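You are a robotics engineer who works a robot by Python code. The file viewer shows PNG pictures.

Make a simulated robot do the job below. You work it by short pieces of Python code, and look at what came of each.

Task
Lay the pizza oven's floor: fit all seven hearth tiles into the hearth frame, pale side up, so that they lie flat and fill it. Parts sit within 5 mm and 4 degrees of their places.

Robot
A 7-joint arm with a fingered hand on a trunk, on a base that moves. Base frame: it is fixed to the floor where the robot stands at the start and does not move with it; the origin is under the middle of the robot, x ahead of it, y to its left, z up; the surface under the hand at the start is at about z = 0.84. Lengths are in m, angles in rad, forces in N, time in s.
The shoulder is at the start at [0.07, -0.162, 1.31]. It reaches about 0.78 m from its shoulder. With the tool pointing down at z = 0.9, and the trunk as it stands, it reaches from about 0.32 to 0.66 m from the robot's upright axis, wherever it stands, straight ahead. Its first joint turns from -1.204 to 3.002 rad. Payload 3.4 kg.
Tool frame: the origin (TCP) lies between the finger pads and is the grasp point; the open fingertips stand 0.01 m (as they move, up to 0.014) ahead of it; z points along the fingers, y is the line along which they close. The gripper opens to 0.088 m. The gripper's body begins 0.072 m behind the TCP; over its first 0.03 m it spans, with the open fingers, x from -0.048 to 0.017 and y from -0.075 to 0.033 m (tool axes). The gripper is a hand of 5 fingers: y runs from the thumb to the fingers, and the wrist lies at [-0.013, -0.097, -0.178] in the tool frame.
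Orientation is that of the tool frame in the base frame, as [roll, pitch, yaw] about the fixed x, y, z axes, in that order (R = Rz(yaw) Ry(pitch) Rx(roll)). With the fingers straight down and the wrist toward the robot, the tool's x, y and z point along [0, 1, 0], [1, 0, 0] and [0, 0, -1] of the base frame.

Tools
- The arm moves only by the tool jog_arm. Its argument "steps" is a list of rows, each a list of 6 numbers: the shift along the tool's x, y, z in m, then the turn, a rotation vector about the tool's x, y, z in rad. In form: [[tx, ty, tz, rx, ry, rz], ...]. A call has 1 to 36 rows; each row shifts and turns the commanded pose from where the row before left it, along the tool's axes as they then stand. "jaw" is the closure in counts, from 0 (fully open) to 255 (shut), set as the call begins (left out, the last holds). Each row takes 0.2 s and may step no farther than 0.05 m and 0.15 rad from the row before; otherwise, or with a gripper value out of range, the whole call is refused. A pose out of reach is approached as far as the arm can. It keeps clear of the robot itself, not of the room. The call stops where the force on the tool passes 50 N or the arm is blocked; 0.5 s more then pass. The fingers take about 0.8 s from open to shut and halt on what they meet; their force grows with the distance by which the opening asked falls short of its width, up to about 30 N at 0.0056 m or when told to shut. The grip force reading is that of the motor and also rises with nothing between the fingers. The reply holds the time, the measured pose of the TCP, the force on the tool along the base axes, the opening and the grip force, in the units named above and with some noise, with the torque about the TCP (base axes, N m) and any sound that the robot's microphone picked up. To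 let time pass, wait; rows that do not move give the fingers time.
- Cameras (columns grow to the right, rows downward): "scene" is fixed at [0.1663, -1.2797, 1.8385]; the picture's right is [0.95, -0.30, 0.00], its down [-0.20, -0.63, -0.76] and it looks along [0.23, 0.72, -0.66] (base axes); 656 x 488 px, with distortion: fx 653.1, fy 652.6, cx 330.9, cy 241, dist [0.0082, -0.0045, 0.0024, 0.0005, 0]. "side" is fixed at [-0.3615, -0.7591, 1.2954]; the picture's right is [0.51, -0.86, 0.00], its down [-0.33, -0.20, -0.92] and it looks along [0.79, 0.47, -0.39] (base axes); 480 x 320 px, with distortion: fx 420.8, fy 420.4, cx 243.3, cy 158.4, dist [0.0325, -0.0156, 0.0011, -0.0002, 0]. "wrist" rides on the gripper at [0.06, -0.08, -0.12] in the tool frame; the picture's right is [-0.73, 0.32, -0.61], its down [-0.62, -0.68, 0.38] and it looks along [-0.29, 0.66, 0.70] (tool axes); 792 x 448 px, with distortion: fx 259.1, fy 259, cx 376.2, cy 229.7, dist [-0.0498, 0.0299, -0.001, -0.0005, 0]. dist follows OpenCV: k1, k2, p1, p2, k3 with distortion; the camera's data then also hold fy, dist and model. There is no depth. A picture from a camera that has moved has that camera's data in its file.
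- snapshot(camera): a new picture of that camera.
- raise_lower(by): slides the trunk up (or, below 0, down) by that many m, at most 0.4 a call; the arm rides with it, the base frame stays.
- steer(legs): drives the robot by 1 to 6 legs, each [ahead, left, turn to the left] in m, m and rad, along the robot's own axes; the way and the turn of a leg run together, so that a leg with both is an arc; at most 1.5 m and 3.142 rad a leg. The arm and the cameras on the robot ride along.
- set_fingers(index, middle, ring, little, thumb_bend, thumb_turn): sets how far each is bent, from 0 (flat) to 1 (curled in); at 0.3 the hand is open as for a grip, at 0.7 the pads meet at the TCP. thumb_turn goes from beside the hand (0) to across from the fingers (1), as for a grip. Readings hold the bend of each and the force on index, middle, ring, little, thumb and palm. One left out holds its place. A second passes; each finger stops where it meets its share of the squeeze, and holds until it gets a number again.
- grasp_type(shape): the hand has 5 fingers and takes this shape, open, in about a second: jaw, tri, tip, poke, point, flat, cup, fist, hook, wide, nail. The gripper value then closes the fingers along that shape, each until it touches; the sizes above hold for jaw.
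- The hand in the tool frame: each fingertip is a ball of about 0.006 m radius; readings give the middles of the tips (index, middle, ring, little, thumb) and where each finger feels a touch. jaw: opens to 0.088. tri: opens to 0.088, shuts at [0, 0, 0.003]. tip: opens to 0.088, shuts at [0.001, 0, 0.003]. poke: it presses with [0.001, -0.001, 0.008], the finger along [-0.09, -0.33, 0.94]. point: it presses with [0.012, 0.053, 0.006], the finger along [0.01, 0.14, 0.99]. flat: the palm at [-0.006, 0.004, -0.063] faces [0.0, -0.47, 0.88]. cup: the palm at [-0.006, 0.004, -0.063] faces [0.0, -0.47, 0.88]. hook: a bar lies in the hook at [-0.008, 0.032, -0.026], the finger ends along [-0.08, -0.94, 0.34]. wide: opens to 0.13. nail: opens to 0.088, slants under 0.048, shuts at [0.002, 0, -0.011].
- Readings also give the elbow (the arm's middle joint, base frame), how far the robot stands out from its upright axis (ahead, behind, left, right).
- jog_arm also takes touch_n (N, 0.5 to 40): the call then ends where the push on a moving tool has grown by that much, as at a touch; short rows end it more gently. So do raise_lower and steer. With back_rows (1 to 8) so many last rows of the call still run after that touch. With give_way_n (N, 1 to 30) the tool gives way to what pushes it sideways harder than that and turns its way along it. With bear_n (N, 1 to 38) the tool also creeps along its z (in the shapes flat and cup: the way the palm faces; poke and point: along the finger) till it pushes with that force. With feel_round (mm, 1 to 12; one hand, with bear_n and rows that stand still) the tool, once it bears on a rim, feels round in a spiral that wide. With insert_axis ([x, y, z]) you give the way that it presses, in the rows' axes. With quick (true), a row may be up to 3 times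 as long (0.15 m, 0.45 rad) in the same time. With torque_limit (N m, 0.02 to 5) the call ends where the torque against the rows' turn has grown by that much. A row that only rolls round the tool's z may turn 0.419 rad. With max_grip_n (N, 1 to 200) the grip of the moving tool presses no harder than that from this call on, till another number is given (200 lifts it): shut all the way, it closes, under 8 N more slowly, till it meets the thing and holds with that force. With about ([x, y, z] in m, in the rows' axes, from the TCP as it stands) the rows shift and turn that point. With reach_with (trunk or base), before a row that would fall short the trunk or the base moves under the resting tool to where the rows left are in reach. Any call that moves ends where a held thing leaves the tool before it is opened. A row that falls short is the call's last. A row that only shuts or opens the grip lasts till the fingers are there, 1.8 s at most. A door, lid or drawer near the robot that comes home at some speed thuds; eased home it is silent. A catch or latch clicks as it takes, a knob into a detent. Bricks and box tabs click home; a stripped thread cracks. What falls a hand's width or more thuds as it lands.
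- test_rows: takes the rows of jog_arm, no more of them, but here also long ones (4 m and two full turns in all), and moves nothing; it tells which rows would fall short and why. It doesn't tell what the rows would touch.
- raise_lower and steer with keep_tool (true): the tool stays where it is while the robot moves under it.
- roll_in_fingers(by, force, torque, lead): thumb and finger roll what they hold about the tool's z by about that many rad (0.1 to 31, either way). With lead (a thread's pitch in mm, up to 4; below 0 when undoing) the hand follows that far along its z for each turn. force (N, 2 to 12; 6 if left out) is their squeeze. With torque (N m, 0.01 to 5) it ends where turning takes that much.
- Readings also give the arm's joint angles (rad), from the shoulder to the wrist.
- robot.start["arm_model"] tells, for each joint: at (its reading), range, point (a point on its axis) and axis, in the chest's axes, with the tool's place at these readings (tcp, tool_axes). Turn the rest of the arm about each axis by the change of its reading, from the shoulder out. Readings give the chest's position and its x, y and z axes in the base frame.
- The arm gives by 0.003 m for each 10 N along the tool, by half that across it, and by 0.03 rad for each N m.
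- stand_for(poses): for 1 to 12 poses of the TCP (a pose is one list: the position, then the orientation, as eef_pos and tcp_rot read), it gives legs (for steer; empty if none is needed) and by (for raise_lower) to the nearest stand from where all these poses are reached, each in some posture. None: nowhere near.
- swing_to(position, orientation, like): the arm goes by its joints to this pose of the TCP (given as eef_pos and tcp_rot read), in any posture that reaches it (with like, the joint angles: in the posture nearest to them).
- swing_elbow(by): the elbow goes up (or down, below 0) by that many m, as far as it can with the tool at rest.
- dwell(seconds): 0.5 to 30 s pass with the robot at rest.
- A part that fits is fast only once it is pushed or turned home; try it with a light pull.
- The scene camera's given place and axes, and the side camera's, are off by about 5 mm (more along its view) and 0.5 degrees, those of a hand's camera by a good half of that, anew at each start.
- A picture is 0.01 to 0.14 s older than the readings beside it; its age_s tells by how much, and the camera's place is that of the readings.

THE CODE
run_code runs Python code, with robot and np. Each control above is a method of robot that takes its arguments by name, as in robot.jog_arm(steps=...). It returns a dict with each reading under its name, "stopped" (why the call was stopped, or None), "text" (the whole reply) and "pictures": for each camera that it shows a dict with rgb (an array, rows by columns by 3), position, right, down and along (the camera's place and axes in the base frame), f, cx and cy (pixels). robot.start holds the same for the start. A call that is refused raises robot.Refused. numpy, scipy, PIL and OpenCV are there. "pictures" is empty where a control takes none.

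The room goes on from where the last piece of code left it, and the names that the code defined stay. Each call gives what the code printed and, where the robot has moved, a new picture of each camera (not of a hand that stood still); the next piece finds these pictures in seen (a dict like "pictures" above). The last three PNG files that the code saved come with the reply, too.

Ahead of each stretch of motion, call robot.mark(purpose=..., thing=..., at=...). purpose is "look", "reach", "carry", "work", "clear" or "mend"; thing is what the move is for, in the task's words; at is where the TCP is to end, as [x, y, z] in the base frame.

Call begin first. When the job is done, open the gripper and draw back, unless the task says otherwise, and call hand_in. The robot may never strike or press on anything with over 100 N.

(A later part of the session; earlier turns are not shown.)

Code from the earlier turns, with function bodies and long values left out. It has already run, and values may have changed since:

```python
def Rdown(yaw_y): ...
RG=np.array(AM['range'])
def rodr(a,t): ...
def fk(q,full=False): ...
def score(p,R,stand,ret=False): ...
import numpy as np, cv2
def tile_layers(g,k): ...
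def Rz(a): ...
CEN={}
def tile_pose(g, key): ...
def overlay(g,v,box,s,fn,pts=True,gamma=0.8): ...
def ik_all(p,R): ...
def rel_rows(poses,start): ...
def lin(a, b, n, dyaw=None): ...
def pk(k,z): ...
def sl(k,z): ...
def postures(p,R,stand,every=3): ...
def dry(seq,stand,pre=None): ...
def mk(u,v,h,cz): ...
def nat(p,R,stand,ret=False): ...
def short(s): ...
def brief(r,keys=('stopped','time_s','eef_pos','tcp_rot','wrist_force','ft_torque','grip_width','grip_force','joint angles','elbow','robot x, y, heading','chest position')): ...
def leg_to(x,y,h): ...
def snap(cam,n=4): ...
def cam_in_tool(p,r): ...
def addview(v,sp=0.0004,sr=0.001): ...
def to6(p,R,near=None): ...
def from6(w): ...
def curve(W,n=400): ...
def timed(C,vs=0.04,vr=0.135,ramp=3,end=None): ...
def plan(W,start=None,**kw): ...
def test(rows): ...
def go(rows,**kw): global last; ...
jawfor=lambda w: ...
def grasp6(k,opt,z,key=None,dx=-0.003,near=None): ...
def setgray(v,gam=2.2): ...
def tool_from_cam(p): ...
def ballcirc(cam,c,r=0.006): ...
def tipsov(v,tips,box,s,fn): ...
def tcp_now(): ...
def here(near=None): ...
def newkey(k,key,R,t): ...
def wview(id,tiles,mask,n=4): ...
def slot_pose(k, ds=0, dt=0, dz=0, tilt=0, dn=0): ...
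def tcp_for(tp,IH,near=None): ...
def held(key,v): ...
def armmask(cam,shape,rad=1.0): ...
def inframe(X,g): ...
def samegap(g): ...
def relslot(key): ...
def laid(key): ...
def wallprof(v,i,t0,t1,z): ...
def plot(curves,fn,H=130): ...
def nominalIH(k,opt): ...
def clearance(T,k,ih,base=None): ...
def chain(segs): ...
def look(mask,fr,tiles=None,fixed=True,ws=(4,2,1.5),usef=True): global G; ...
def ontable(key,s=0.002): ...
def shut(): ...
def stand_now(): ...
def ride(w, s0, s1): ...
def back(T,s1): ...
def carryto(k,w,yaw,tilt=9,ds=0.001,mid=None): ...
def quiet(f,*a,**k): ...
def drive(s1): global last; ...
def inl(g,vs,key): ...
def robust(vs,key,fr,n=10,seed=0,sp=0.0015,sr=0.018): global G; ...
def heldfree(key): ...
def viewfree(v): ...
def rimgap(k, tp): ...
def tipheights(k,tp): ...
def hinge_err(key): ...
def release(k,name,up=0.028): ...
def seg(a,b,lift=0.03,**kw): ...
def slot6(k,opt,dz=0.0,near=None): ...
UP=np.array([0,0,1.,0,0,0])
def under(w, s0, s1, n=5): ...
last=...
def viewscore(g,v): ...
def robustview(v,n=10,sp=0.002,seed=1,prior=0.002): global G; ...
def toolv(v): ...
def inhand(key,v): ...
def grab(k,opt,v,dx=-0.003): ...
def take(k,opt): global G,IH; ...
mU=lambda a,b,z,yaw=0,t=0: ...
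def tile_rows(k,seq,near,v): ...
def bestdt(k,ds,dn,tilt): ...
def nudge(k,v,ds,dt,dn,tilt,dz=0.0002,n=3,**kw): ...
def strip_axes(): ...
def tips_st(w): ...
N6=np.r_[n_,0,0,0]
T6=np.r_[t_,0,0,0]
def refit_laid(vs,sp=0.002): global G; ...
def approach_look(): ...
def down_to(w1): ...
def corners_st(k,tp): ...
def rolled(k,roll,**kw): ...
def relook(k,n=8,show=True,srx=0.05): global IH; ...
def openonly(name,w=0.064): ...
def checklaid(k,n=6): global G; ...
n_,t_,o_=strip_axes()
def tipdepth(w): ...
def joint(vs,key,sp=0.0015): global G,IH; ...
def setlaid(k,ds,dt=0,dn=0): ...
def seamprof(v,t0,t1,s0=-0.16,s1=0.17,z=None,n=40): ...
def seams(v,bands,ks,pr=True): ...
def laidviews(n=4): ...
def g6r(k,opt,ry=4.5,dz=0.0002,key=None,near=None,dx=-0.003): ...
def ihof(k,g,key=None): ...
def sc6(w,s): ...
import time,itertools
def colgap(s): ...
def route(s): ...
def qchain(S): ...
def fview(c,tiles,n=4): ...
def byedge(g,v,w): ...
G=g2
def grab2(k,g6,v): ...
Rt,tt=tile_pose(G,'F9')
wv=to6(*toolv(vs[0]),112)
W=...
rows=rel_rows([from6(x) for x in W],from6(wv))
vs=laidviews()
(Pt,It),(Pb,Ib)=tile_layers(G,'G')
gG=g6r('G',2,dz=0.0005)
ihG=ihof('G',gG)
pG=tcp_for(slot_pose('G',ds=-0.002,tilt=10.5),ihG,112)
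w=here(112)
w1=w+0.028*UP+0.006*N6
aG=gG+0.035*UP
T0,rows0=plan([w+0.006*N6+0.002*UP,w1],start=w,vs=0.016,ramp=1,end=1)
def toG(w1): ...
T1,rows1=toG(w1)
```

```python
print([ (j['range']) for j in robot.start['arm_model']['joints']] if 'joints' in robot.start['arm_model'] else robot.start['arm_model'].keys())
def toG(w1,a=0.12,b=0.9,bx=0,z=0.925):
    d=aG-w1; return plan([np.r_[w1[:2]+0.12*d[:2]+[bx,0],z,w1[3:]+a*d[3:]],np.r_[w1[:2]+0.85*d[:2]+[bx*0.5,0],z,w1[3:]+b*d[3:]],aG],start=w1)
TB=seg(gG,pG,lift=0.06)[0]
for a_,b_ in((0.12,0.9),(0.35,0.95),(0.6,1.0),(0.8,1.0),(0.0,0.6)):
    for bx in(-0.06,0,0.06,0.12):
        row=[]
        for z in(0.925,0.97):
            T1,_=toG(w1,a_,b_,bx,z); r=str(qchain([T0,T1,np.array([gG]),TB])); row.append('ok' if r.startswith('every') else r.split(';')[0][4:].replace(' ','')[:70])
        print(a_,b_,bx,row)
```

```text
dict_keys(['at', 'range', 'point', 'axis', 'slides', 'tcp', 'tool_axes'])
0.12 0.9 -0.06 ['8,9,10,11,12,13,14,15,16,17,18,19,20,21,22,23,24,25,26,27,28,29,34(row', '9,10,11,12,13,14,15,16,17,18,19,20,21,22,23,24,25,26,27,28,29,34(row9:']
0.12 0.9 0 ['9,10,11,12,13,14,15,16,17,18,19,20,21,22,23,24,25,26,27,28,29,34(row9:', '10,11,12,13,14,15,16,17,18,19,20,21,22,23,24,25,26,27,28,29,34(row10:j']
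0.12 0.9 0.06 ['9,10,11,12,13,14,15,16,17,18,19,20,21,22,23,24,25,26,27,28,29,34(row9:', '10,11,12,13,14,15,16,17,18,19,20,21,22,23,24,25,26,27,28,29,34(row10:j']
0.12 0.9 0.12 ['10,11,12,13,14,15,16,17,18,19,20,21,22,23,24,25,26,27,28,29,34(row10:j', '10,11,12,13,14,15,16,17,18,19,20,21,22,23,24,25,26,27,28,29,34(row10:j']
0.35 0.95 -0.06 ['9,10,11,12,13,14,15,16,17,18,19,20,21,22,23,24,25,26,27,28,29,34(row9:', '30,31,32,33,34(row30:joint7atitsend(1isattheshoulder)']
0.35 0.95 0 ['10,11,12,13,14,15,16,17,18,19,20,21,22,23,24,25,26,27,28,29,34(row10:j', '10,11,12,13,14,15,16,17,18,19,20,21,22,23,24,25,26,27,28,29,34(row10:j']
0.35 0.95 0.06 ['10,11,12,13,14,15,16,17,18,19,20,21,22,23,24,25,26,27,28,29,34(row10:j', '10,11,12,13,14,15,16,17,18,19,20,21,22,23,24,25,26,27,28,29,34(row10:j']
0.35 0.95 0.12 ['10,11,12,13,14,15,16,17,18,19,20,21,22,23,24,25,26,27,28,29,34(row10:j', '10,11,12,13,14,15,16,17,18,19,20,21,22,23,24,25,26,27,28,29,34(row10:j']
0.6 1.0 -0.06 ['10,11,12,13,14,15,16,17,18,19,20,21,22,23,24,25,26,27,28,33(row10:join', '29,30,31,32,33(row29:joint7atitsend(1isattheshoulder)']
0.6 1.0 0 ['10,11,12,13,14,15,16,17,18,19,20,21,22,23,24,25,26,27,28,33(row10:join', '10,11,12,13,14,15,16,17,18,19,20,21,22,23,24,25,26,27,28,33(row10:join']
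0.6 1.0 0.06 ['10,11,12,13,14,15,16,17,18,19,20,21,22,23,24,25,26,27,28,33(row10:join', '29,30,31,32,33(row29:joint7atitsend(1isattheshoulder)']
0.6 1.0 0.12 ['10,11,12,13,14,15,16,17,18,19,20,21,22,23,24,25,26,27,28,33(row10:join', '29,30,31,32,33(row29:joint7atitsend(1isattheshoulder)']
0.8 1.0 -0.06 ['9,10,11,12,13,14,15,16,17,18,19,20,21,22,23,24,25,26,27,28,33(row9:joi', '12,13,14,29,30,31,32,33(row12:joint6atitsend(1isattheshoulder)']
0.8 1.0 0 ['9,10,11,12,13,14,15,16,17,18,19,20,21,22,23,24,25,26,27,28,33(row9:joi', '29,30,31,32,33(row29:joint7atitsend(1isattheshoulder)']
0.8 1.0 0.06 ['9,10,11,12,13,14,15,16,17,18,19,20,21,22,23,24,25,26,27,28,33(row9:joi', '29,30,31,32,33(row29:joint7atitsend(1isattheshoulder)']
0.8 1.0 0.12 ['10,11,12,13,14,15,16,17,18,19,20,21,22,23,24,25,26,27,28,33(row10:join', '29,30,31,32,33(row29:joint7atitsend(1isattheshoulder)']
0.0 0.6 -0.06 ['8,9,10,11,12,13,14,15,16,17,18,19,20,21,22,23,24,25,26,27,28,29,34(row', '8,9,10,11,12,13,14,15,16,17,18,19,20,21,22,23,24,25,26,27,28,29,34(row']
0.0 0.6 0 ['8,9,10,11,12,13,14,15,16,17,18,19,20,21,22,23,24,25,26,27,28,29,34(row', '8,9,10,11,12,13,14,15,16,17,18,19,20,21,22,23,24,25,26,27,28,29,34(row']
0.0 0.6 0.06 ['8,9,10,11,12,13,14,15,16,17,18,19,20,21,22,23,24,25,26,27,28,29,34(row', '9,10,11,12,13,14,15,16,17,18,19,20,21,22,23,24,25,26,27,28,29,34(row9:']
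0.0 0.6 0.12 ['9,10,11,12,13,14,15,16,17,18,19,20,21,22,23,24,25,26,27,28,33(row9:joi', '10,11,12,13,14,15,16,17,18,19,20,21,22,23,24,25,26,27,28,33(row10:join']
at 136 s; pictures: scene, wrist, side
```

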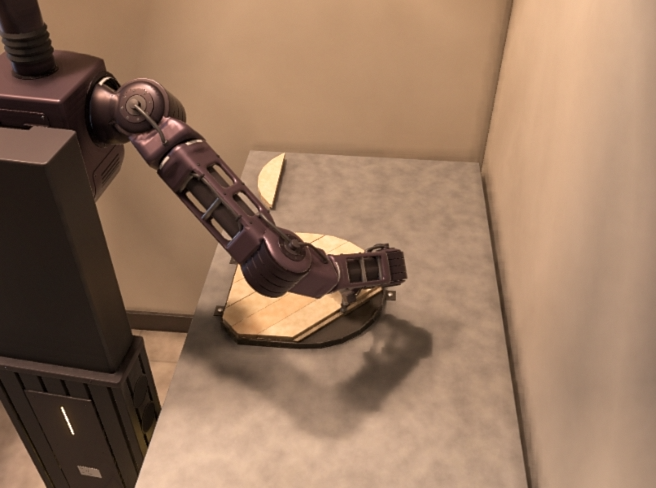

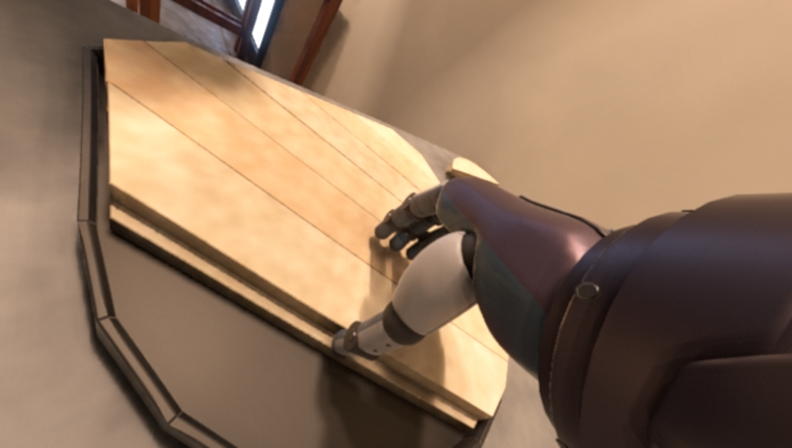

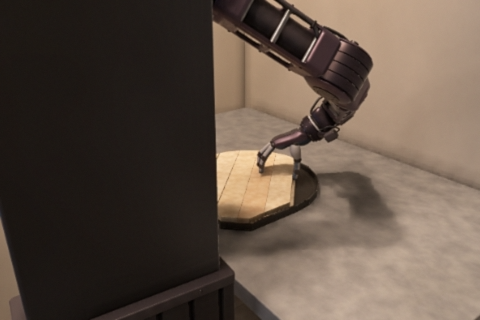

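```python
print(RG.round(2).tolist()); s=stand_now(); print(s)
def posts(w,s,thr=0.0):
    r=score(*from6(w),s,ret=True); x,y,h,cz=s; Rb=rodr(np.array([0,0,1.]),h); P,R=from6(w)
    Q,E,W=ik_all(Rb.T@(P-[x,y,cz]),Rb.T@R); m=r[3]; i=m>thr; return Q[i],(E[i]@Rb.T+[x,y,cz]),m[i]
for nm,w_ in(('gG',gG),('pG',pG),('now',here(112))):
    Q,E,m=posts(w_,s); print(nm,len(Q))
    for q,e,mm in list(zip(Q,E,m))[::max(1,len(Q)//14)]: print('  ',q.round(2),e.round(2),round(mm,2))
```

```text
[[-1.15, 2.97], [-0.4, 2.57], [-2.57, 2.57], [0.03, 2.51], [-2.86, 2.86], [-1.41, 1.41], [-3.0, 3.0]]
[ 0.0013 -0.3001  1.085   1.3191]
gG 12
   [ 1.35  0.15 -2.51  0.9   1.44 -1.08  2.54] [ 0.34 -0.06  1.23] 0.06
   [ 1.33  0.18 -2.42  0.9   1.37 -1.13  2.53] [ 0.34 -0.07  1.23] 0.14
   [ 1.31  0.2  -2.34  0.9   1.3  -1.17  2.52] [ 0.35 -0.07  1.22] 0.23
   [ 1.28  0.23 -2.25  0.9   1.23 -1.2   2.51] [ 0.35 -0.08  1.21] 0.21
   [ 1.25  0.25 -2.17  0.9   1.15 -1.24  2.49] [ 0.35 -0.08  1.21] 0.17
   [ 1.22  0.27 -2.08  0.9   1.08 -1.28  2.47] [ 0.36 -0.09  1.2 ] 0.13
   [ 1.19  0.28 -1.99  0.9   1.01 -1.31  2.45] [ 0.36 -0.09  1.19] 0.1
   [ 1.15  0.29 -1.9   0.9   0.94 -1.35  2.43] [ 0.36 -0.1   1.19] 0.07
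   [ 1.12  0.3  -1.81  0.9   0.87 -1.38  2.4 ] [ 0.36 -0.1   1.18] 0.03
   [ 1.08  0.31 -1.72  0.9   0.8  -1.41  2.37] [ 0.36 -0.11  1.17] 0.0
   [ 0.61 -0.17  0.15  0.9  -0.86 -1.39  1.57] [ 0.23 -0.11  1.09] 0.03
   [ 0.62 -0.2   0.23  0.9  -0.93 -1.35  1.54] [ 0.22 -0.11  1.09] 0.05
pG 10
   [-0.44  1.43 -1.12  1.01 -2.72 -1.21 -2.8 ] [ 0.43 -0.47  1.25] 0.14
   [-0.65  1.41 -0.84  1.01 -2.81 -1.19 -2.75] [ 0.43 -0.48  1.25] 0.05
   [-1.01  1.16  0.06  1.01  2.82 -1.19 -2.41] [ 0.38 -0.52  1.23] 0.04
   [-1.    1.12  0.13  1.01  2.73 -1.21 -2.37] [ 0.38 -0.53  1.23] 0.13
   [-0.99  1.08  0.19  1.01  2.64 -1.23 -2.32] [ 0.37 -0.53  1.22] 0.16
   [-0.97  1.04  0.26  1.01  2.55 -1.25 -2.28] [ 0.36 -0.53  1.21] 0.16
   [ 0.55  1.39 -2.42  1.01 -2.37 -1.31 -2.95] [ 0.45 -0.43  1.25] 0.05
   [ 0.37  1.42 -2.17  1.01 -2.46 -1.28 -2.92] [ 0.45 -0.44  1.25] 0.08
   [ 0.13  1.44 -1.84  1.01 -2.54 -1.26 -2.88] [ 0.44 -0.45  1.25] 0.12
   [-0.17  1.44 -1.48  1.01 -2.63 -1.23 -2.84] [ 0.44 -0.46  1.25] 0.16
now 8
   [ 0.84  1.49 -2.41  1.29 -2.58 -1.04 -2.86] [ 0.45 -0.44  1.28] 0.14
   [ 0.16  1.52 -1.66  1.29 -2.67 -1.01 -2.8 ] [ 0.45 -0.45  1.28] 0.19
   [-0.6   1.5  -0.83  1.29 -2.77 -0.99 -2.74] [ 0.44 -0.46  1.27] 0.09
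   [-1.08  1.18  0.16  1.29  2.77 -0.99 -2.27] [ 0.39 -0.52  1.24] 0.07
   [-1.06  1.13  0.21  1.29  2.67 -1.01 -2.21] [ 0.38 -0.53  1.23] 0.1
   [-1.03  1.08  0.26  1.29  2.58 -1.04 -2.15] [ 0.37 -0.53  1.23] 0.12
   [ 2.34  2.36 -2.55  1.29  2.   -1.33 -1.88] [ 0.31 -0.54  1.16] 0.01
   [ 2.38  2.4  -2.51  1.29  1.93 -1.39 -1.86] [ 0.31 -0.53  1.15] 0.03
at 136 s; pictures: none, as the robot has not moved
```

```python
def flip(q):
    q=np.array(q,float).copy(); q[4]=(q[4]+2*np.pi)%(2*np.pi)-np.pi; q[5]=-q[5]; q[6]=(q[6]+2*np.pi)%(2*np.pi)-np.pi; return q
def fkw(q,s,near=None):
    x,y,h,cz=s; p,R,ps,_=fk(np.array(q),True); Rb=Rz(h); o=np.array([x,y,cz]); return to6(Rb@p+o,Rb@R,near),ps@Rb.T+o
qn=np.array(last['joint angles']); print(fkw(qn,s,112)[0].round(3),here(112).round(3))
def nearest(w_,s,q):
    Q,E,m=posts(w_,s,-0.05); Q2=np.array([flip(x) for x in Q]); A=np.vstack([Q,Q2]); i=np.abs(A-q).max(1).argmin(); return A[i]
for zs,ze in((0.90,0.90),(0.93,0.93)):
    w1=here(112)+0.006*N6; w1[2]=zs; e_=gG.copy(); e_[2]=ze
    qa=nearest(w1,s,qn); qb=nearest(e_,s,np.array([1.31,0.2,-2.34,0.9,-1.84,1.17,-0.62])); print(qa.round(2),qb.round(2))
    nr=112
    for t in np.linspace(0,1,11):
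        w_,ps=fkw(qa+(qb-qa)*t,s,nr); nr=w_[3]; print(round(t,1),w_.round(3),'elbow',ps[3].round(2),'wrist',ps[5].round(2))
```

```text
Traceback (most recent call last):
  File "code110", line 5, in <module>
    qn=np.array(last['joint angles']); print(fkw(qn,s,112)[0].round(3),here(112).round(3))
                                             ~~~^^^^^^^^^^
  File "code110", line 4, in fkw
    x,y,h,cz=s; p,R,ps,_=fk(np.array(q),True); Rb=Rz(h); o=np.array([x,y,cz]); return to6(Rb@p+o,Rb@R,near),ps@Rb.T+o
                         ~~^^^^^^^^^^^^^^^^^^
  File "code9", line 30, in fk
    if full: return R@T0+t,R@R0,np.array(ps),np.array(ax)
                    ~~~~^~
ValueError: operands could not be broadcast together with shapes (3,6) (3,)
at 136 s; pictures: none, as the robot has not moved
```

```python
TC=T0; T0=np.array(robot.start['arm_model']['tcp'])
qn=np.array(last['joint angles']); print(fkw(qn,s,112)[0].round(3),here(112).round(3))
def nearest(w_,s,q):
    Q,E,m=posts(w_,s,-0.05); Q2=np.array([flip(x) for x in Q]); A=np.vstack([Q,Q2]); i=np.abs(A-q).max(1).argmin(); return A[i]
for zs,ze in((0.90,0.90),(0.93,0.93)):
    w1=here(112)+0.006*N6; w1[2]=zs; e_=gG.copy(); e_[2]=ze
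    qa=nearest(w1,s,qn); qb=nearest(e_,s,np.array([1.31,0.2,-2.34,0.9,-1.84,1.17,-0.62])); print(qa.round(2),qb.round(2))
    nr=112
    for t in np.linspace(0,1,11):
        w_,ps=fkw(qa+(qb-qa)*t,s,nr); nr=w_[3]; print(round(t,1),w_.round(3),'elbow',ps[3].round(2),'wrist',ps[5].round(2))
```

```text
[  0.464  -0.359   0.874 112.823 -10.932   4.925] [  0.46   -0.367   0.875 112.622 -11.142   4.865]
[ 2.26  2.36 -2.47  1.36 -1.13  1.36  1.31] [ 1.45  0.23 -2.43  1.07 -1.77  1.17 -0.57]
0.0 [  0.463  -0.373   0.9   112.613 -11.144   4.862] elbow [ 0.31 -0.55  1.17] wrist [ 0.54 -0.48  1.05]
0.1 [  0.521  -0.389   0.923 129.861   1.723  -2.068] elbow [ 0.36 -0.54  1.21] wrist [ 0.58 -0.46  1.1 ]
0.2 [  0.577  -0.385   0.95  149.248  13.889  -3.546] elbow [ 0.4  -0.51  1.25] wrist [ 0.62 -0.41  1.15]
0.3 [  0.626  -0.358   0.977 170.735  23.319  -0.054] elbow [ 0.44 -0.47  1.29] wrist [ 0.65 -0.35  1.18]
0.4 [  0.663  -0.31    0.999 193.984  28.207   6.77 ] elbow [ 0.47 -0.42  1.31] wrist [ 0.66 -0.27  1.2 ]
0.5 [  0.682  -0.245   1.011 218.379  27.762  14.293] elbow [ 0.48 -0.36  1.33] wrist [ 0.65 -0.19  1.2 ]
0.6 [  0.681  -0.168   1.01  243.169  22.753  19.723] elbow [ 0.48 -0.29  1.33] wrist [ 0.62 -0.11  1.2 ]
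0.7 [  0.657  -0.088   0.996 267.714  15.272  21.192] elbow [ 0.47 -0.23  1.32] wrist [ 0.58 -0.04  1.18]
0.8 [  0.608  -0.011   0.97  291.661   7.859  18.343] elbow [ 0.45 -0.16  1.31] wrist [0.52 0.03 1.15]
0.9 [  0.535   0.055   0.937 314.977   2.594  12.18 ] elbow [ 0.41 -0.11  1.29] wrist [0.44 0.08 1.11]
1.0 [  0.441   0.106   0.9   337.856   0.61    4.503] elbow [ 0.36 -0.07  1.26] wrist [0.34 0.12 1.08]
[ 2.18  2.35 -2.37  1.46 -1.1   1.37  1.38] [ 1.57  0.22 -2.51  1.18 -1.68  1.15 -0.54]
0.0 [  0.463  -0.373   0.93  112.613 -11.145   4.862] elbow [ 0.31 -0.56  1.19] wrist [ 0.54 -0.48  1.08]
0.1 [  0.514  -0.373   0.945 130.493   0.142  -2.316] elbow [ 0.36 -0.54  1.22] wrist [ 0.58 -0.44  1.12]
0.2 [  0.562  -0.357   0.963 150.125  11.162  -4.685] elbow [ 0.4  -0.51  1.26] wrist [ 0.61 -0.39  1.16]
0.3 [  0.603  -0.325   0.982 171.51   20.167  -2.575] elbow [ 0.44 -0.47  1.29] wrist [ 0.63 -0.33  1.18]
0.4 [  0.633  -0.277   0.996 194.409  25.553   2.776] elbow [ 0.47 -0.42  1.31] wrist [ 0.64 -0.25  1.2 ]
0.5 [  0.648  -0.216   1.005 218.358  26.439   9.304] elbow [ 0.48 -0.35  1.33] wrist [ 0.63 -0.18  1.2 ]
0.6 [  0.646  -0.147   1.005 242.776  23.116  14.674] elbow [ 0.48 -0.29  1.34] wrist [ 0.6 -0.1  1.2]
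0.7 [  0.624  -0.075   0.996 267.138  16.999  17.077] elbow [ 0.47 -0.23  1.34] wrist [ 0.56 -0.03  1.18]
0.8 [  0.582  -0.006   0.98  291.121  10.073  15.785] elbow [ 0.45 -0.16  1.33] wrist [0.5  0.03 1.16]
0.9 [  0.52    0.056   0.957 314.651   4.195  11.198] elbow [ 0.41 -0.11  1.31] wrist [0.43 0.08 1.14]
1.0 [  0.441   0.106   0.93  337.856   0.61    4.503] elbow [ 0.36 -0.07  1.29] wrist [0.34 0.12 1.11]
at 136 s; pictures: none, as the robot has not moved
```

```python
for zs,ze in((0.905,0.905),):
  for like in ([1.31,0.2,-2.34,0.9,1.3,-1.17,2.52],[1.15,0.29,-1.9,0.9,0.94,-1.35,2.43]):
    w1=here(112)+0.006*N6; w1[2]=zs; e_=gG.copy(); e_[2]=ze
    qa=nearest(w1,s,qn); qb=nearest(e_,s,np.array(like)); print(qa.round(2),qb.round(2))
    nr=112
    for t in np.linspace(0,1,11):
        w_,ps=fkw(qa+(qb-qa)*t,s,nr); nr=w_[3]; print(round(t,1),w_.round(3),'elbow',ps[3].round(2),'wrist',ps[5].round(2))
```

```text
[ 2.25  2.36 -2.45  1.38 -1.12  1.36  1.32] [ 1.49  0.2  -2.51  1.09  1.45 -1.13  2.59]
0.0 [  0.463  -0.373   0.905 112.613 -11.144   4.862] elbow [ 0.31 -0.55  1.17] wrist [ 0.54 -0.48  1.06]
0.1 [  0.542  -0.325   0.953 100.638 -12.057   1.488] elbow [ 0.36 -0.54  1.22] wrist [ 0.58 -0.45  1.11]
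0.2 [  0.609  -0.264   1.     88.305 -14.988   0.814] elbow [ 0.4  -0.51  1.26] wrist [ 0.62 -0.4   1.15]
0.3 [  0.659  -0.194   1.039  75.501 -18.232   3.199] elbow [ 0.44 -0.47  1.29] wrist [ 0.64 -0.34  1.18]
0.4 [  0.692  -0.119   1.065  62.111 -20.072   8.113] elbow [ 0.47 -0.41  1.31] wrist [ 0.65 -0.27  1.2 ]
0.5 [  0.706  -0.045   1.073  48.07  -19.248  14.164] elbow [ 0.48 -0.35  1.33] wrist [ 0.64 -0.19  1.2 ]
0.6 [  0.698   0.022   1.062  33.44  -15.403  19.375] elbow [ 0.48 -0.29  1.33] wrist [ 0.62 -0.11  1.19]
0.7 [ 0.668  0.075  1.033 18.493 -9.385 21.725] elbow [ 0.47 -0.22  1.33] wrist [ 0.57 -0.03  1.18]
0.8 [ 0.614  0.109  0.991  3.748 -3.153 19.876] elbow [ 0.45 -0.16  1.32] wrist [0.51 0.03 1.15]
0.9 [  0.537   0.12    0.944 -10.07    0.844  13.745] elbow [ 0.41 -0.11  1.3 ] wrist [0.43 0.08 1.12]
1.0 [  0.441   0.106   0.905 -22.141   0.6     4.5  ] elbow [ 0.36 -0.06  1.27] wrist [0.34 0.12 1.08]
[ 2.25  2.36 -2.45  1.38 -1.12  1.36  1.32] [ 1.33  0.34 -2.08  1.09  1.11 -1.36  2.51]
0.0 [  0.463  -0.373   0.905 112.613 -11.144   4.862] elbow [ 0.31 -0.55  1.17] wrist [ 0.54 -0.48  1.06]
0.1 [  0.555  -0.334   0.955  99.577 -10.657  -1.472] elbow [ 0.36 -0.54  1.22] wrist [ 0.58 -0.46  1.11]
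0.2 [  0.632  -0.279   1.009  86.835 -14.199  -5.473] elbow [ 0.4  -0.52  1.26] wrist [ 0.62 -0.42  1.16]
0.3 [  0.691  -0.209   1.058  74.089 -19.9    -5.575] elbow [ 0.43 -0.48  1.29] wrist [ 0.65 -0.35  1.19]
0.4 [  0.728  -0.133   1.093  61.015 -25.266  -1.361] elbow [ 0.46 -0.43  1.31] wrist [ 0.66 -0.28  1.21]
0.5 [  0.743  -0.056   1.107  47.326 -27.815   6.151] elbow [ 0.48 -0.37  1.32] wrist [ 0.65 -0.2   1.22]
0.6 [  0.734   0.015   1.097  32.911 -25.896  14.552] elbow [ 0.48 -0.31  1.32] wrist [ 0.62 -0.12  1.21]
0.7 [  0.7     0.072   1.064  17.981 -19.514  20.602] elbow [ 0.48 -0.24  1.31] wrist [ 0.58 -0.04  1.18]
0.8 [  0.639   0.109   1.012   3.156 -10.71   21.406] elbow [ 0.46 -0.19  1.29] wrist [0.52 0.03 1.15]
0.9 [  0.551   0.121   0.954 -10.595  -2.922  15.731] elbow [ 0.42 -0.14  1.26] wrist [0.44 0.08 1.12]
1.0 [  0.441   0.106   0.905 -22.141   0.6     4.5  ] elbow [ 0.38 -0.09  1.23] wrist [0.34 0.12 1.08]
at 136 s; pictures: none, as the robot has not moved
```

```python
w=here(112); w1=w+0.028*UP+0.006*N6
TC,rowsC=plan([w+0.006*N6+0.002*UP,w1],start=w,vs=0.016,ramp=1,end=1)
def toG(w1,a=0.12,b=0.9,bx=0,z=0.925,z2=None,tx=0,ty=0):
    d=aG-w1; p1=np.r_[w1[:2]+0.12*d[:2]+[bx,0],z,w1[3:]+a*d[3:]]; p1[4]+=tx; p1[5]+=ty
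    return plan([p1,np.r_[w1[:2]+0.85*d[:2]+[bx*0.5,0],z2 or z,w1[3:]+b*d[3:]],aG],start=w1)
def tst(Ts):
    ps=[from6(x) for T in Ts for x in T]
    if len(ps)>36: return 'long'
    r=str(test(rel_rows(ps,tcp_now()))); 
    if r.startswith('every'): return 'ok'
    return r.split('(')[0][4:].split(',')[0].strip()+':'+r.split(':')[1].split('(')[0].split(';')[0].strip()[:14]
import random; random.seed(1); out=[]; t0=time.time()
for i in range(120):
    kw=dict(a=random.uniform(0.15,0.7),b=random.uniform(0.85,1.0),bx=random.uniform(-0.08,0.1),z=random.uniform(0.93,1.0),z2=0.93,tx=random.uniform(-6,12),ty=random.uniform(-12,8))
    T1,_=toG(w1,**kw); n1=len(TC)+len(T1)+1; idx=np.linspace(0,len(TB)-1,36-n1+1).round().astype(int)[1:]
    r=tst([TC,T1,[gG],TB[idx]]); out.append((kw,n1,r))
print(time.time()-t0)
for kw,n1,r in out:
    if r=='ok' or (r!='long' and int(r.split(':')[0])>n1): print({k:round(x,2) for k,x in kw.items()},n1,r)
```

```text
85.4587390422821
{'a': 0.57, 'b': 0.85, 'bx': 0.0, 'z': 0.98, 'z2': 0.93, 'tx': -1.88, 'ty': 6.91} 25 33:joint 7 at its
{'a': 0.65, 'b': 0.85, 'bx': -0.08, 'z': 0.97, 'z2': 0.93, 'tx': 10.9, 'ty': -4.38} 25 33:joint 7 at its
{'a': 0.61, 'b': 0.93, 'bx': 0.04, 'z': 0.94, 'z2': 0.93, 'tx': 11.87, 'ty': 5.2} 26 33:joint 7 at its
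{'a': 0.57, 'b': 0.89, 'bx': -0.06, 'z': 0.97, 'z2': 0.93, 'tx': 0.2, 'ty': -10.61} 25 33:joint 7 at its
{'a': 0.18, 'b': 0.89, 'bx': 0.09, 'z': 0.99, 'z2': 0.93, 'tx': -0.49, 'ty': 5.17} 25 33:joint 7 at its
{'a': 0.63, 'b': 1.0, 'bx': 0.05, 'z': 0.97, 'z2': 0.93, 'tx': 0.8, 'ty': -5.06} 26 33:joint 7 at its
{'a': 0.26, 'b': 0.9, 'bx': 0.1, 'z': 0.98, 'z2': 0.93, 'tx': 0.1, 'ty': -7.74} 25 33:joint 7 at its
{'a': 0.52, 'b': 0.98, 'bx': 0.09, 'z': 0.95, 'z2': 0.93, 'tx': 9.88, 'ty': 1.74} 26 33:joint 7 at its
{'a': 0.42, 'b': 1.0, 'bx': -0.04, 'z': 0.98, 'z2': 0.93, 'tx': -4.48, 'ty': -8.61} 25 33:joint 7 at its
{'a': 0.66, 'b': 0.92, 'bx': -0.03, 'z': 0.99, 'z2': 0.93, 'tx': 8.9, 'ty': -11.75} 26 33:joint 7 at its
{'a': 0.52, 'b': 0.86, 'bx': -0.06, 'z': 0.99, 'z2': 0.93, 'tx': -5.28, 'ty': -7.21} 25 33:joint 7 at its
{'a': 0.69, 'b': 0.93, 'bx': 0.04, 'z': 0.98, 'z2': 0.93, 'tx': -1.34, 'ty': -1.17} 26 33:joint 7 at its
{'a': 0.51, 'b': 0.95, 'bx': 0.09, 'z': 0.96, 'z2': 0.93, 'tx': -0.48, 'ty': -5.46} 25 33:joint 7 at its
{'a': 0.45, 'b': 0.86, 'bx': -0.07, 'z': 0.97, 'z2': 0.93, 'tx': -0.77, 'ty': 3.84} 25 33:joint 7 at its
{'a': 0.51, 'b': 0.92, 'bx': 0.04, 'z': 0.98, 'z2': 0.93, 'tx': -1.71, 'ty': -2.1} 25 33:joint 7 at its
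{'a': 0.36, 'b': 0.89, 'bx': -0.06, 'z': 0.99, 'z2': 0.93, 'tx': -3.87, 'ty': 2.95} 25 33:joint 7 at its
{'a': 0.44, 'b': 0.91, 'bx': 0.01, 'z': 0.98, 'z2': 0.93, 'tx': -2.97, 'ty': 1.06} 25 33:joint 7 at its
{'a': 0.54, 'b': 0.97, 'bx': -0.03, 'z': 0.97, 'z2': 0.93, 'tx': -1.82, 'ty': -0.78} 26 33:joint 7 at its
{'a': 0.54, 'b': 0.98, 'bx': -0.07, 'z': 0.99, 'z2': 0.93, 'tx': 5.2, 'ty': -5.67} 26 33:joint 7 at its
{'a': 0.44, 'b': 0.87, 'bx': -0.06, 'z': 0.98, 'z2': 0.93, 'tx': 0.5, 'ty': 3.03} 25 33:joint 7 at its
{'a': 0.34, 'b': 0.98, 'bx': -0.06, 'z': 0.98, 'z2': 0.93, 'tx': -4.29, 'ty': -4.01} 25 33:joint 7 at its
{'a': 0.7, 'b': 0.86, 'bx': 0.06, 'z': 0.99, 'z2': 0.93, 'tx': -0.25, 'ty': -4.34} 26 33:joint 7 at its
{'a': 0.65, 'b': 0.85, 'bx': -0.05, 'z': 0.98, 'z2': 0.93, 'tx': -4.97, 'ty': -4.41} 25 33:joint 7 at its
{'a': 0.54, 'b': 0.96, 'bx': 0.05, 'z': 0.98, 'z2': 0.93, 'tx': -1.47, 'ty': 7.53} 26 33:joint 7 at its
at 136 s; pictures: scene, wrist, side
```

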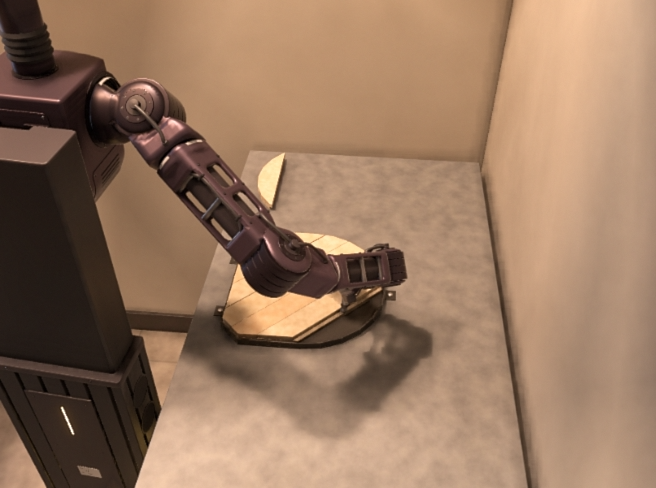

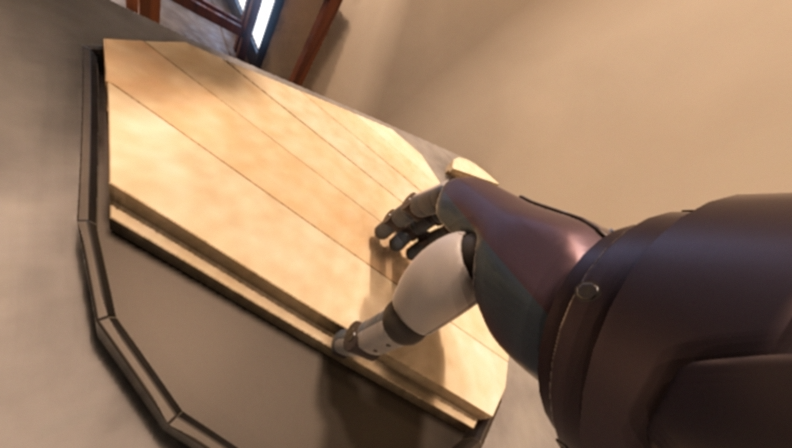

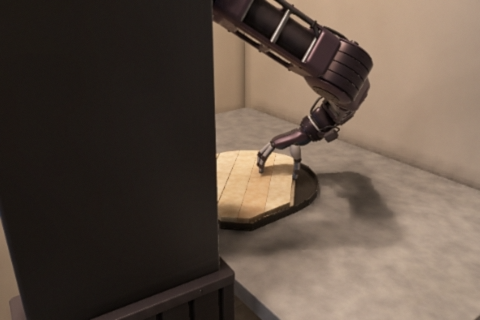

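```python
kwG=dict(a=0.45,b=0.91,bx=0.0,z=0.985,z2=0.93,tx=-1,ty=0)
T1,_=toG(w1,**kwG); print(tst([TC,T1,[gG]]),len(T1))
def carryG(w,tg,a=0.1,b=0.9,bx=0,bx2=0,z=0.925,z2=0.925,tx=0,ty=0,**kw):
    d=tg-w; p1=np.r_[w[:2]+0.15*d[:2]+[bx,0],z,w[3:]+a*d[3:]]; p2=np.r_[w[:2]+0.88*d[:2]+[bx2,0],z2,w[3:]+b*d[3:]]; p2[4]+=tx; p2[5]+=ty
    return plan([w+0.035*UP,p1,p2,tg],start=w,**kw)
random.seed(2); out=[]; t0=time.time(); pGh=pG+0.026*UP
for i in range(90):
    kw=dict(a=random.uniform(-0.05,0.5),b=random.uniform(0.3,1.0),bx=random.uniform(-0.03,0.15),bx2=random.uniform(-0.08,0.15),z=random.uniform(0.92,1.0),z2=random.uniform(0.91,1.0),tx=random.uniform(-8,8),ty=random.uniform(-8,8))
    T2,_=carryG(gG,pGh,**kw); n1=len(TC)+len(T1)+1; idx=np.linspace(0,len(T2)-1,36-n1).round().astype(int)[1:]
    r=tst([TC,T1,[gG],T2[idx],[pG]]); out.append((kw,n1,r))
print(time.time()-t0)
for kw,n1,r in sorted(out,key=lambda x:x[0]['b']): print([round(x,2) for x in kw.values()],r)
```

```text
12:joint 2, 7 at  21
63.40093684196472
[-0.01, 0.3, 0.06, 0.11, 0.97, 0.98, -0.24, 2.8] 12:joint 2, 7 at 
[0.02, 0.32, 0.03, 0.0, 0.99, 0.99, 4.18, -1.02] 12:joint 2, 7 at 
[0.24, 0.33, -0.01, 0.15, 0.93, 0.99, 2.88, 6.64] 12:joint 2, 7 at 
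[0.16, 0.35, 0.08, 0.13, 0.97, 0.95, 4.81, 6.65] 12:joint 2, 7 at 
[0.29, 0.35, 0.12, 0.09, 0.99, 0.93, 3.92, -7.06] 12:joint 2, 7 at 
[0.13, 0.35, 0.05, -0.04, 0.96, 0.94, 6.31, 6.75] 12:joint 2, 7 at 
[-0.01, 0.36, 0.13, 0.15, 0.97, 0.92, -3.26, -4.29] 12:joint 2, 7 at 
[0.32, 0.36, 0.14, 0.07, 0.92, 0.99, -4.14, -0.3] 12:joint 2, 7 at 
[0.46, 0.37, -0.0, -0.03, 0.94, 0.95, -4.0, -2.52] 12:joint 2, 7 at 
[0.23, 0.37, 0.06, 0.04, 0.98, 0.96, 3.28, 3.75] 12:joint 2, 7 at 
[0.26, 0.4, 0.06, -0.07, 0.94, 0.99, 5.15, 0.37] 12:joint 2, 7 at 
[-0.03, 0.41, -0.01, 0.07, 0.96, 1.0, 6.95, 7.91] 12:joint 2, 7 at 
[0.45, 0.41, -0.01, 0.11, 0.97, 0.93, -1.96, -3.24] 12:joint 2, 7 at 
[0.33, 0.42, 0.13, -0.02, 0.99, 0.94, 7.32, 3.3] 12:joint 2, 7 at 
[0.17, 0.42, 0.14, 0.0, 0.96, 0.99, -5.02, 7.37] 12:joint 2, 7 at 
[0.0, 0.43, 0.01, -0.03, 0.96, 0.95, -3.04, 2.27] 12:joint 2, 7 at 
[0.06, 0.44, 0.07, 0.07, 0.97, 0.98, 3.24, -0.4] 12:joint 2, 7 at 
[-0.02, 0.45, 0.04, 0.06, 0.99, 0.99, 3.48, 0.11] 12:joint 2, 7 at 
[0.2, 0.46, 0.02, 0.14, 0.93, 0.98, -1.93, -2.17] 12:joint 2, 7 at 
[0.25, 0.47, 0.12, 0.01, 0.94, 0.97, -5.59, -2.94] 12:joint 2, 7 at 
[0.09, 0.47, 0.08, -0.0, 0.95, 0.98, -7.01, -5.7] 12:joint 2, 7 at 
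[0.48, 0.48, 0.08, 0.02, 0.92, 0.96, -5.75, -7.09] 12:joint 2, 7 at 
[0.13, 0.49, 0.06, -0.07, 0.93, 0.98, -5.22, 4.0] 12:joint 2, 7 at 
[0.31, 0.49, 0.01, 0.12, 0.93, 0.96, 5.66, -4.08] 12:joint 2, 7 at 
[-0.01, 0.5, 0.04, 0.14, 0.93, 0.98, -4.92, 1.14] 12:joint 2, 7 at 
[0.29, 0.5, 0.15, 0.01, 0.92, 0.97, -6.38, -3.11] 12:joint 2, 7 at 
[0.21, 0.51, -0.03, 0.05, 1.0, 0.94, 0.61, -1.88] 12:joint 2, 7 at 
[0.03, 0.51, 0.14, 0.13, 0.94, 0.97, 5.99, 1.46] 12:joint 2, 7 at 
[0.4, 0.51, 0.09, 0.1, 0.97, 0.95, 5.45, -6.51] 12:joint 2, 7 at 
[-0.01, 0.51, 0.11, -0.08, 0.93, 0.94, -5.23, -5.65] 12:joint 2, 7 at 
[0.48, 0.53, 0.1, 0.07, 0.98, 0.99, -4.4, 1.94] 12:joint 2, 7 at 
[0.16, 0.55, 0.11, -0.03, 0.98, 0.97, -1.6, 5.18] 12:joint 2, 7 at 
[0.3, 0.57, 0.07, 0.12, 0.98, 0.97, -3.07, -4.27] 12:joint 2, 7 at 
[0.29, 0.58, 0.15, 0.01, 0.96, 0.97, -2.93, 5.4] 12:joint 2, 7 at 
[0.38, 0.58, 0.09, 0.1, 0.99, 0.92, -5.4, -1.89] 12:joint 2, 7 at 
[0.19, 0.59, 0.12, -0.08, 0.97, 0.92, -5.59, 1.71] 12:joint 2, 7 at 
[0.19, 0.6, 0.04, 0.1, 0.98, 0.96, -0.44, -3.45] 12:joint 2, 7 at 
[0.42, 0.6, 0.11, -0.05, 0.96, 0.99, -2.59, 4.29] 12:joint 2, 7 at 
[0.17, 0.61, 0.14, 0.01, 0.96, 0.94, -4.56, -4.41] 12:joint 2, 7 at 
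[0.08, 0.61, 0.02, 0.06, 0.97, 0.98, 3.35, -3.89] 12:joint 2, 7 at 
[0.38, 0.61, 0.05, -0.0, 0.96, 0.93, -4.95, -0.38] 12:joint 2, 7 at 
[0.01, 0.61, 0.13, -0.05, 0.97, 0.95, 0.24, -5.7] 12:joint 2, 7 at 
[0.35, 0.62, 0.09, -0.05, 0.98, 0.93, 6.57, -4.57] 12:joint 2, 7 at 
[0.15, 0.62, 0.11, -0.02, 0.96, 0.95, 7.28, 4.87] 12:joint 2, 7 at 
[0.44, 0.62, 0.07, 0.13, 0.98, 0.95, -4.45, -2.81] 12:joint 2, 7 at 
[0.17, 0.62, 0.11, 0.01, 0.93, 0.92, -6.71, 5.6] 12:joint 2, 7 at 
[0.06, 0.63, 0.07, -0.01, 0.93, 0.96, 5.76, -4.44] 12:joint 2, 7 at 
[0.05, 0.66, 0.06, 0.01, 0.98, 0.99, 3.29, -0.44] 12:joint 2, 7 at 
[0.0, 0.66, 0.1, -0.02, 0.99, 0.95, 3.25, -1.53] 12:joint 2, 7 at 
[0.23, 0.66, 0.09, 0.06, 0.94, 0.93, 0.19, 6.95] 12:joint 2, 7 at 
[0.34, 0.67, 0.01, -0.03, 0.92, 0.97, -5.79, 1.94] 12:joint 2, 7 at 
[0.18, 0.67, 0.0, -0.06, 0.98, 0.94, 0.31, 6.74] 12:joint 2, 7 at 
[0.18, 0.67, -0.03, -0.07, 0.95, 0.92, 3.58, -4.15] 12:joint 2, 7 at 
[0.2, 0.67, 0.06, 0.13, 0.96, 0.98, -2.34, 6.13] 12:joint 2, 7 at 
[0.13, 0.68, 0.04, 0.04, 0.99, 0.93, 4.35, 3.09] 12:joint 2, 7 at 
[0.47, 0.68, 0.05, -0.02, 0.92, 0.91, -0.56, -2.9] 12:joint 2, 7 at 
[0.3, 0.68, 0.0, 0.14, 1.0, 0.99, -0.58, -3.33] 12:joint 2, 7 at 
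[0.46, 0.71, 0.12, -0.06, 0.95, 1.0, -5.66, -1.33] 12:joint 2, 7 at 
[0.28, 0.71, 0.07, 0.15, 1.0, 0.99, -0.73, -1.41] 12:joint 2, 7 at 
[0.28, 0.72, 0.07, -0.04, 0.95, 0.95, 3.57, 7.92] 12:joint 2, 7 at 
[0.03, 0.73, 0.05, -0.02, 0.97, 0.95, -4.72, 7.47] 12:joint 2, 7 at 
[0.19, 0.75, 0.14, -0.0, 0.93, 0.93, -4.97, 2.86] 12:joint 2, 7 at 
[0.29, 0.76, 0.13, 0.08, 0.94, 0.93, 5.39, -3.21] 12:joint 2, 7 at 
[0.17, 0.77, 0.15, 0.07, 0.92, 0.95, 3.39, 6.13] 12:joint 2, 7 at 
[0.41, 0.77, -0.03, 0.02, 0.95, 0.95, -4.67, 1.42] 12:joint 2, 7 at 
[0.32, 0.78, 0.05, 0.04, 0.93, 0.96, 7.2, 4.09] 12:joint 2, 7 at 
[0.05, 0.78, 0.04, -0.07, 1.0, 0.92, -7.42, -2.49] 12:joint 2, 7 at 
[0.29, 0.82, -0.01, -0.0, 0.92, 0.95, 4.26, 3.84] 12:joint 2, 7 at 
[0.45, 0.83, 0.13, 0.08, 0.96, 0.93, 2.57, -2.94] 12:joint 2, 7 at 
[-0.02, 0.84, 0.12, 0.11, 0.97, 0.91, -4.87, -6.27] 12:joint 2, 7 at 
[0.5, 0.85, 0.07, -0.05, 0.96, 0.91, 1.52, 6.11] 12:joint 2, 7 at 
[0.37, 0.85, 0.03, 0.15, 1.0, 0.92, 4.06, 3.44] 12:joint 2, 7 at 
[0.01, 0.87, 0.11, -0.03, 0.98, 0.96, -4.94, 4.87] 12:joint 2, 7 at 
[0.31, 0.87, -0.03, 0.14, 0.98, 0.96, 6.49, 6.15] 12:joint 2, 7 at 
[0.24, 0.87, -0.01, 0.14, 0.97, 0.91, 3.31, -1.58] 12:joint 2, 7 at 
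[0.06, 0.88, 0.1, -0.02, 0.99, 0.96, -1.4, -1.35] 12:joint 2, 7 at 
[0.46, 0.89, 0.02, -0.03, 0.96, 0.93, -1.16, 2.87] 12:joint 2, 7 at 
[-0.04, 0.91, 0.01, -0.01, 0.95, 0.93, 3.59, -2.51] 12:joint 2, 7 at 
[0.19, 0.91, 0.03, 0.07, 0.96, 0.96, 6.64, -6.77] 12:joint 2, 7 at 
[0.33, 0.91, -0.0, 0.03, 0.93, 0.92, -6.27, -4.61] 12:joint 2, 7 at 
[0.14, 0.92, 0.14, 0.04, 0.98, 1.0, 3.88, 4.02] 12:joint 2, 7 at 
[0.07, 0.92, 0.05, 0.08, 0.92, 0.94, -5.25, 2.76] 12:joint 2, 7 at 
[0.16, 0.92, 0.06, 0.05, 0.94, 0.91, -2.8, -5.81] 12:joint 2, 7 at 
[0.07, 0.93, 0.14, 0.09, 0.95, 0.96, 1.3, -7.18] 12:joint 2, 7 at 
[0.43, 0.95, 0.11, 0.15, 0.94, 0.97, 2.73, -2.12] 12:joint 2, 7 at 
[0.48, 0.96, -0.02, -0.06, 0.99, 0.98, 2.72, -3.07] 12:joint 2, 7 at 
[-0.0, 0.97, -0.03, 0.09, 0.92, 0.93, 5.01, -5.49] 12:joint 2, 7 at 
[0.3, 0.97, 0.09, -0.07, 0.97, 0.98, 3.58, -0.03] 12:joint 2, 7 at 
[0.37, 0.99, 0.01, 0.08, 0.98, 0.97, -7.51, 0.83] 12:joint 2, 7 at 
[0.23, 1.0, 0.09, -0.04, 0.99, 0.98, 3.75, 6.51] 12:joint 2, 7 at
at 136 s; pictures: scene, wrist, side
```

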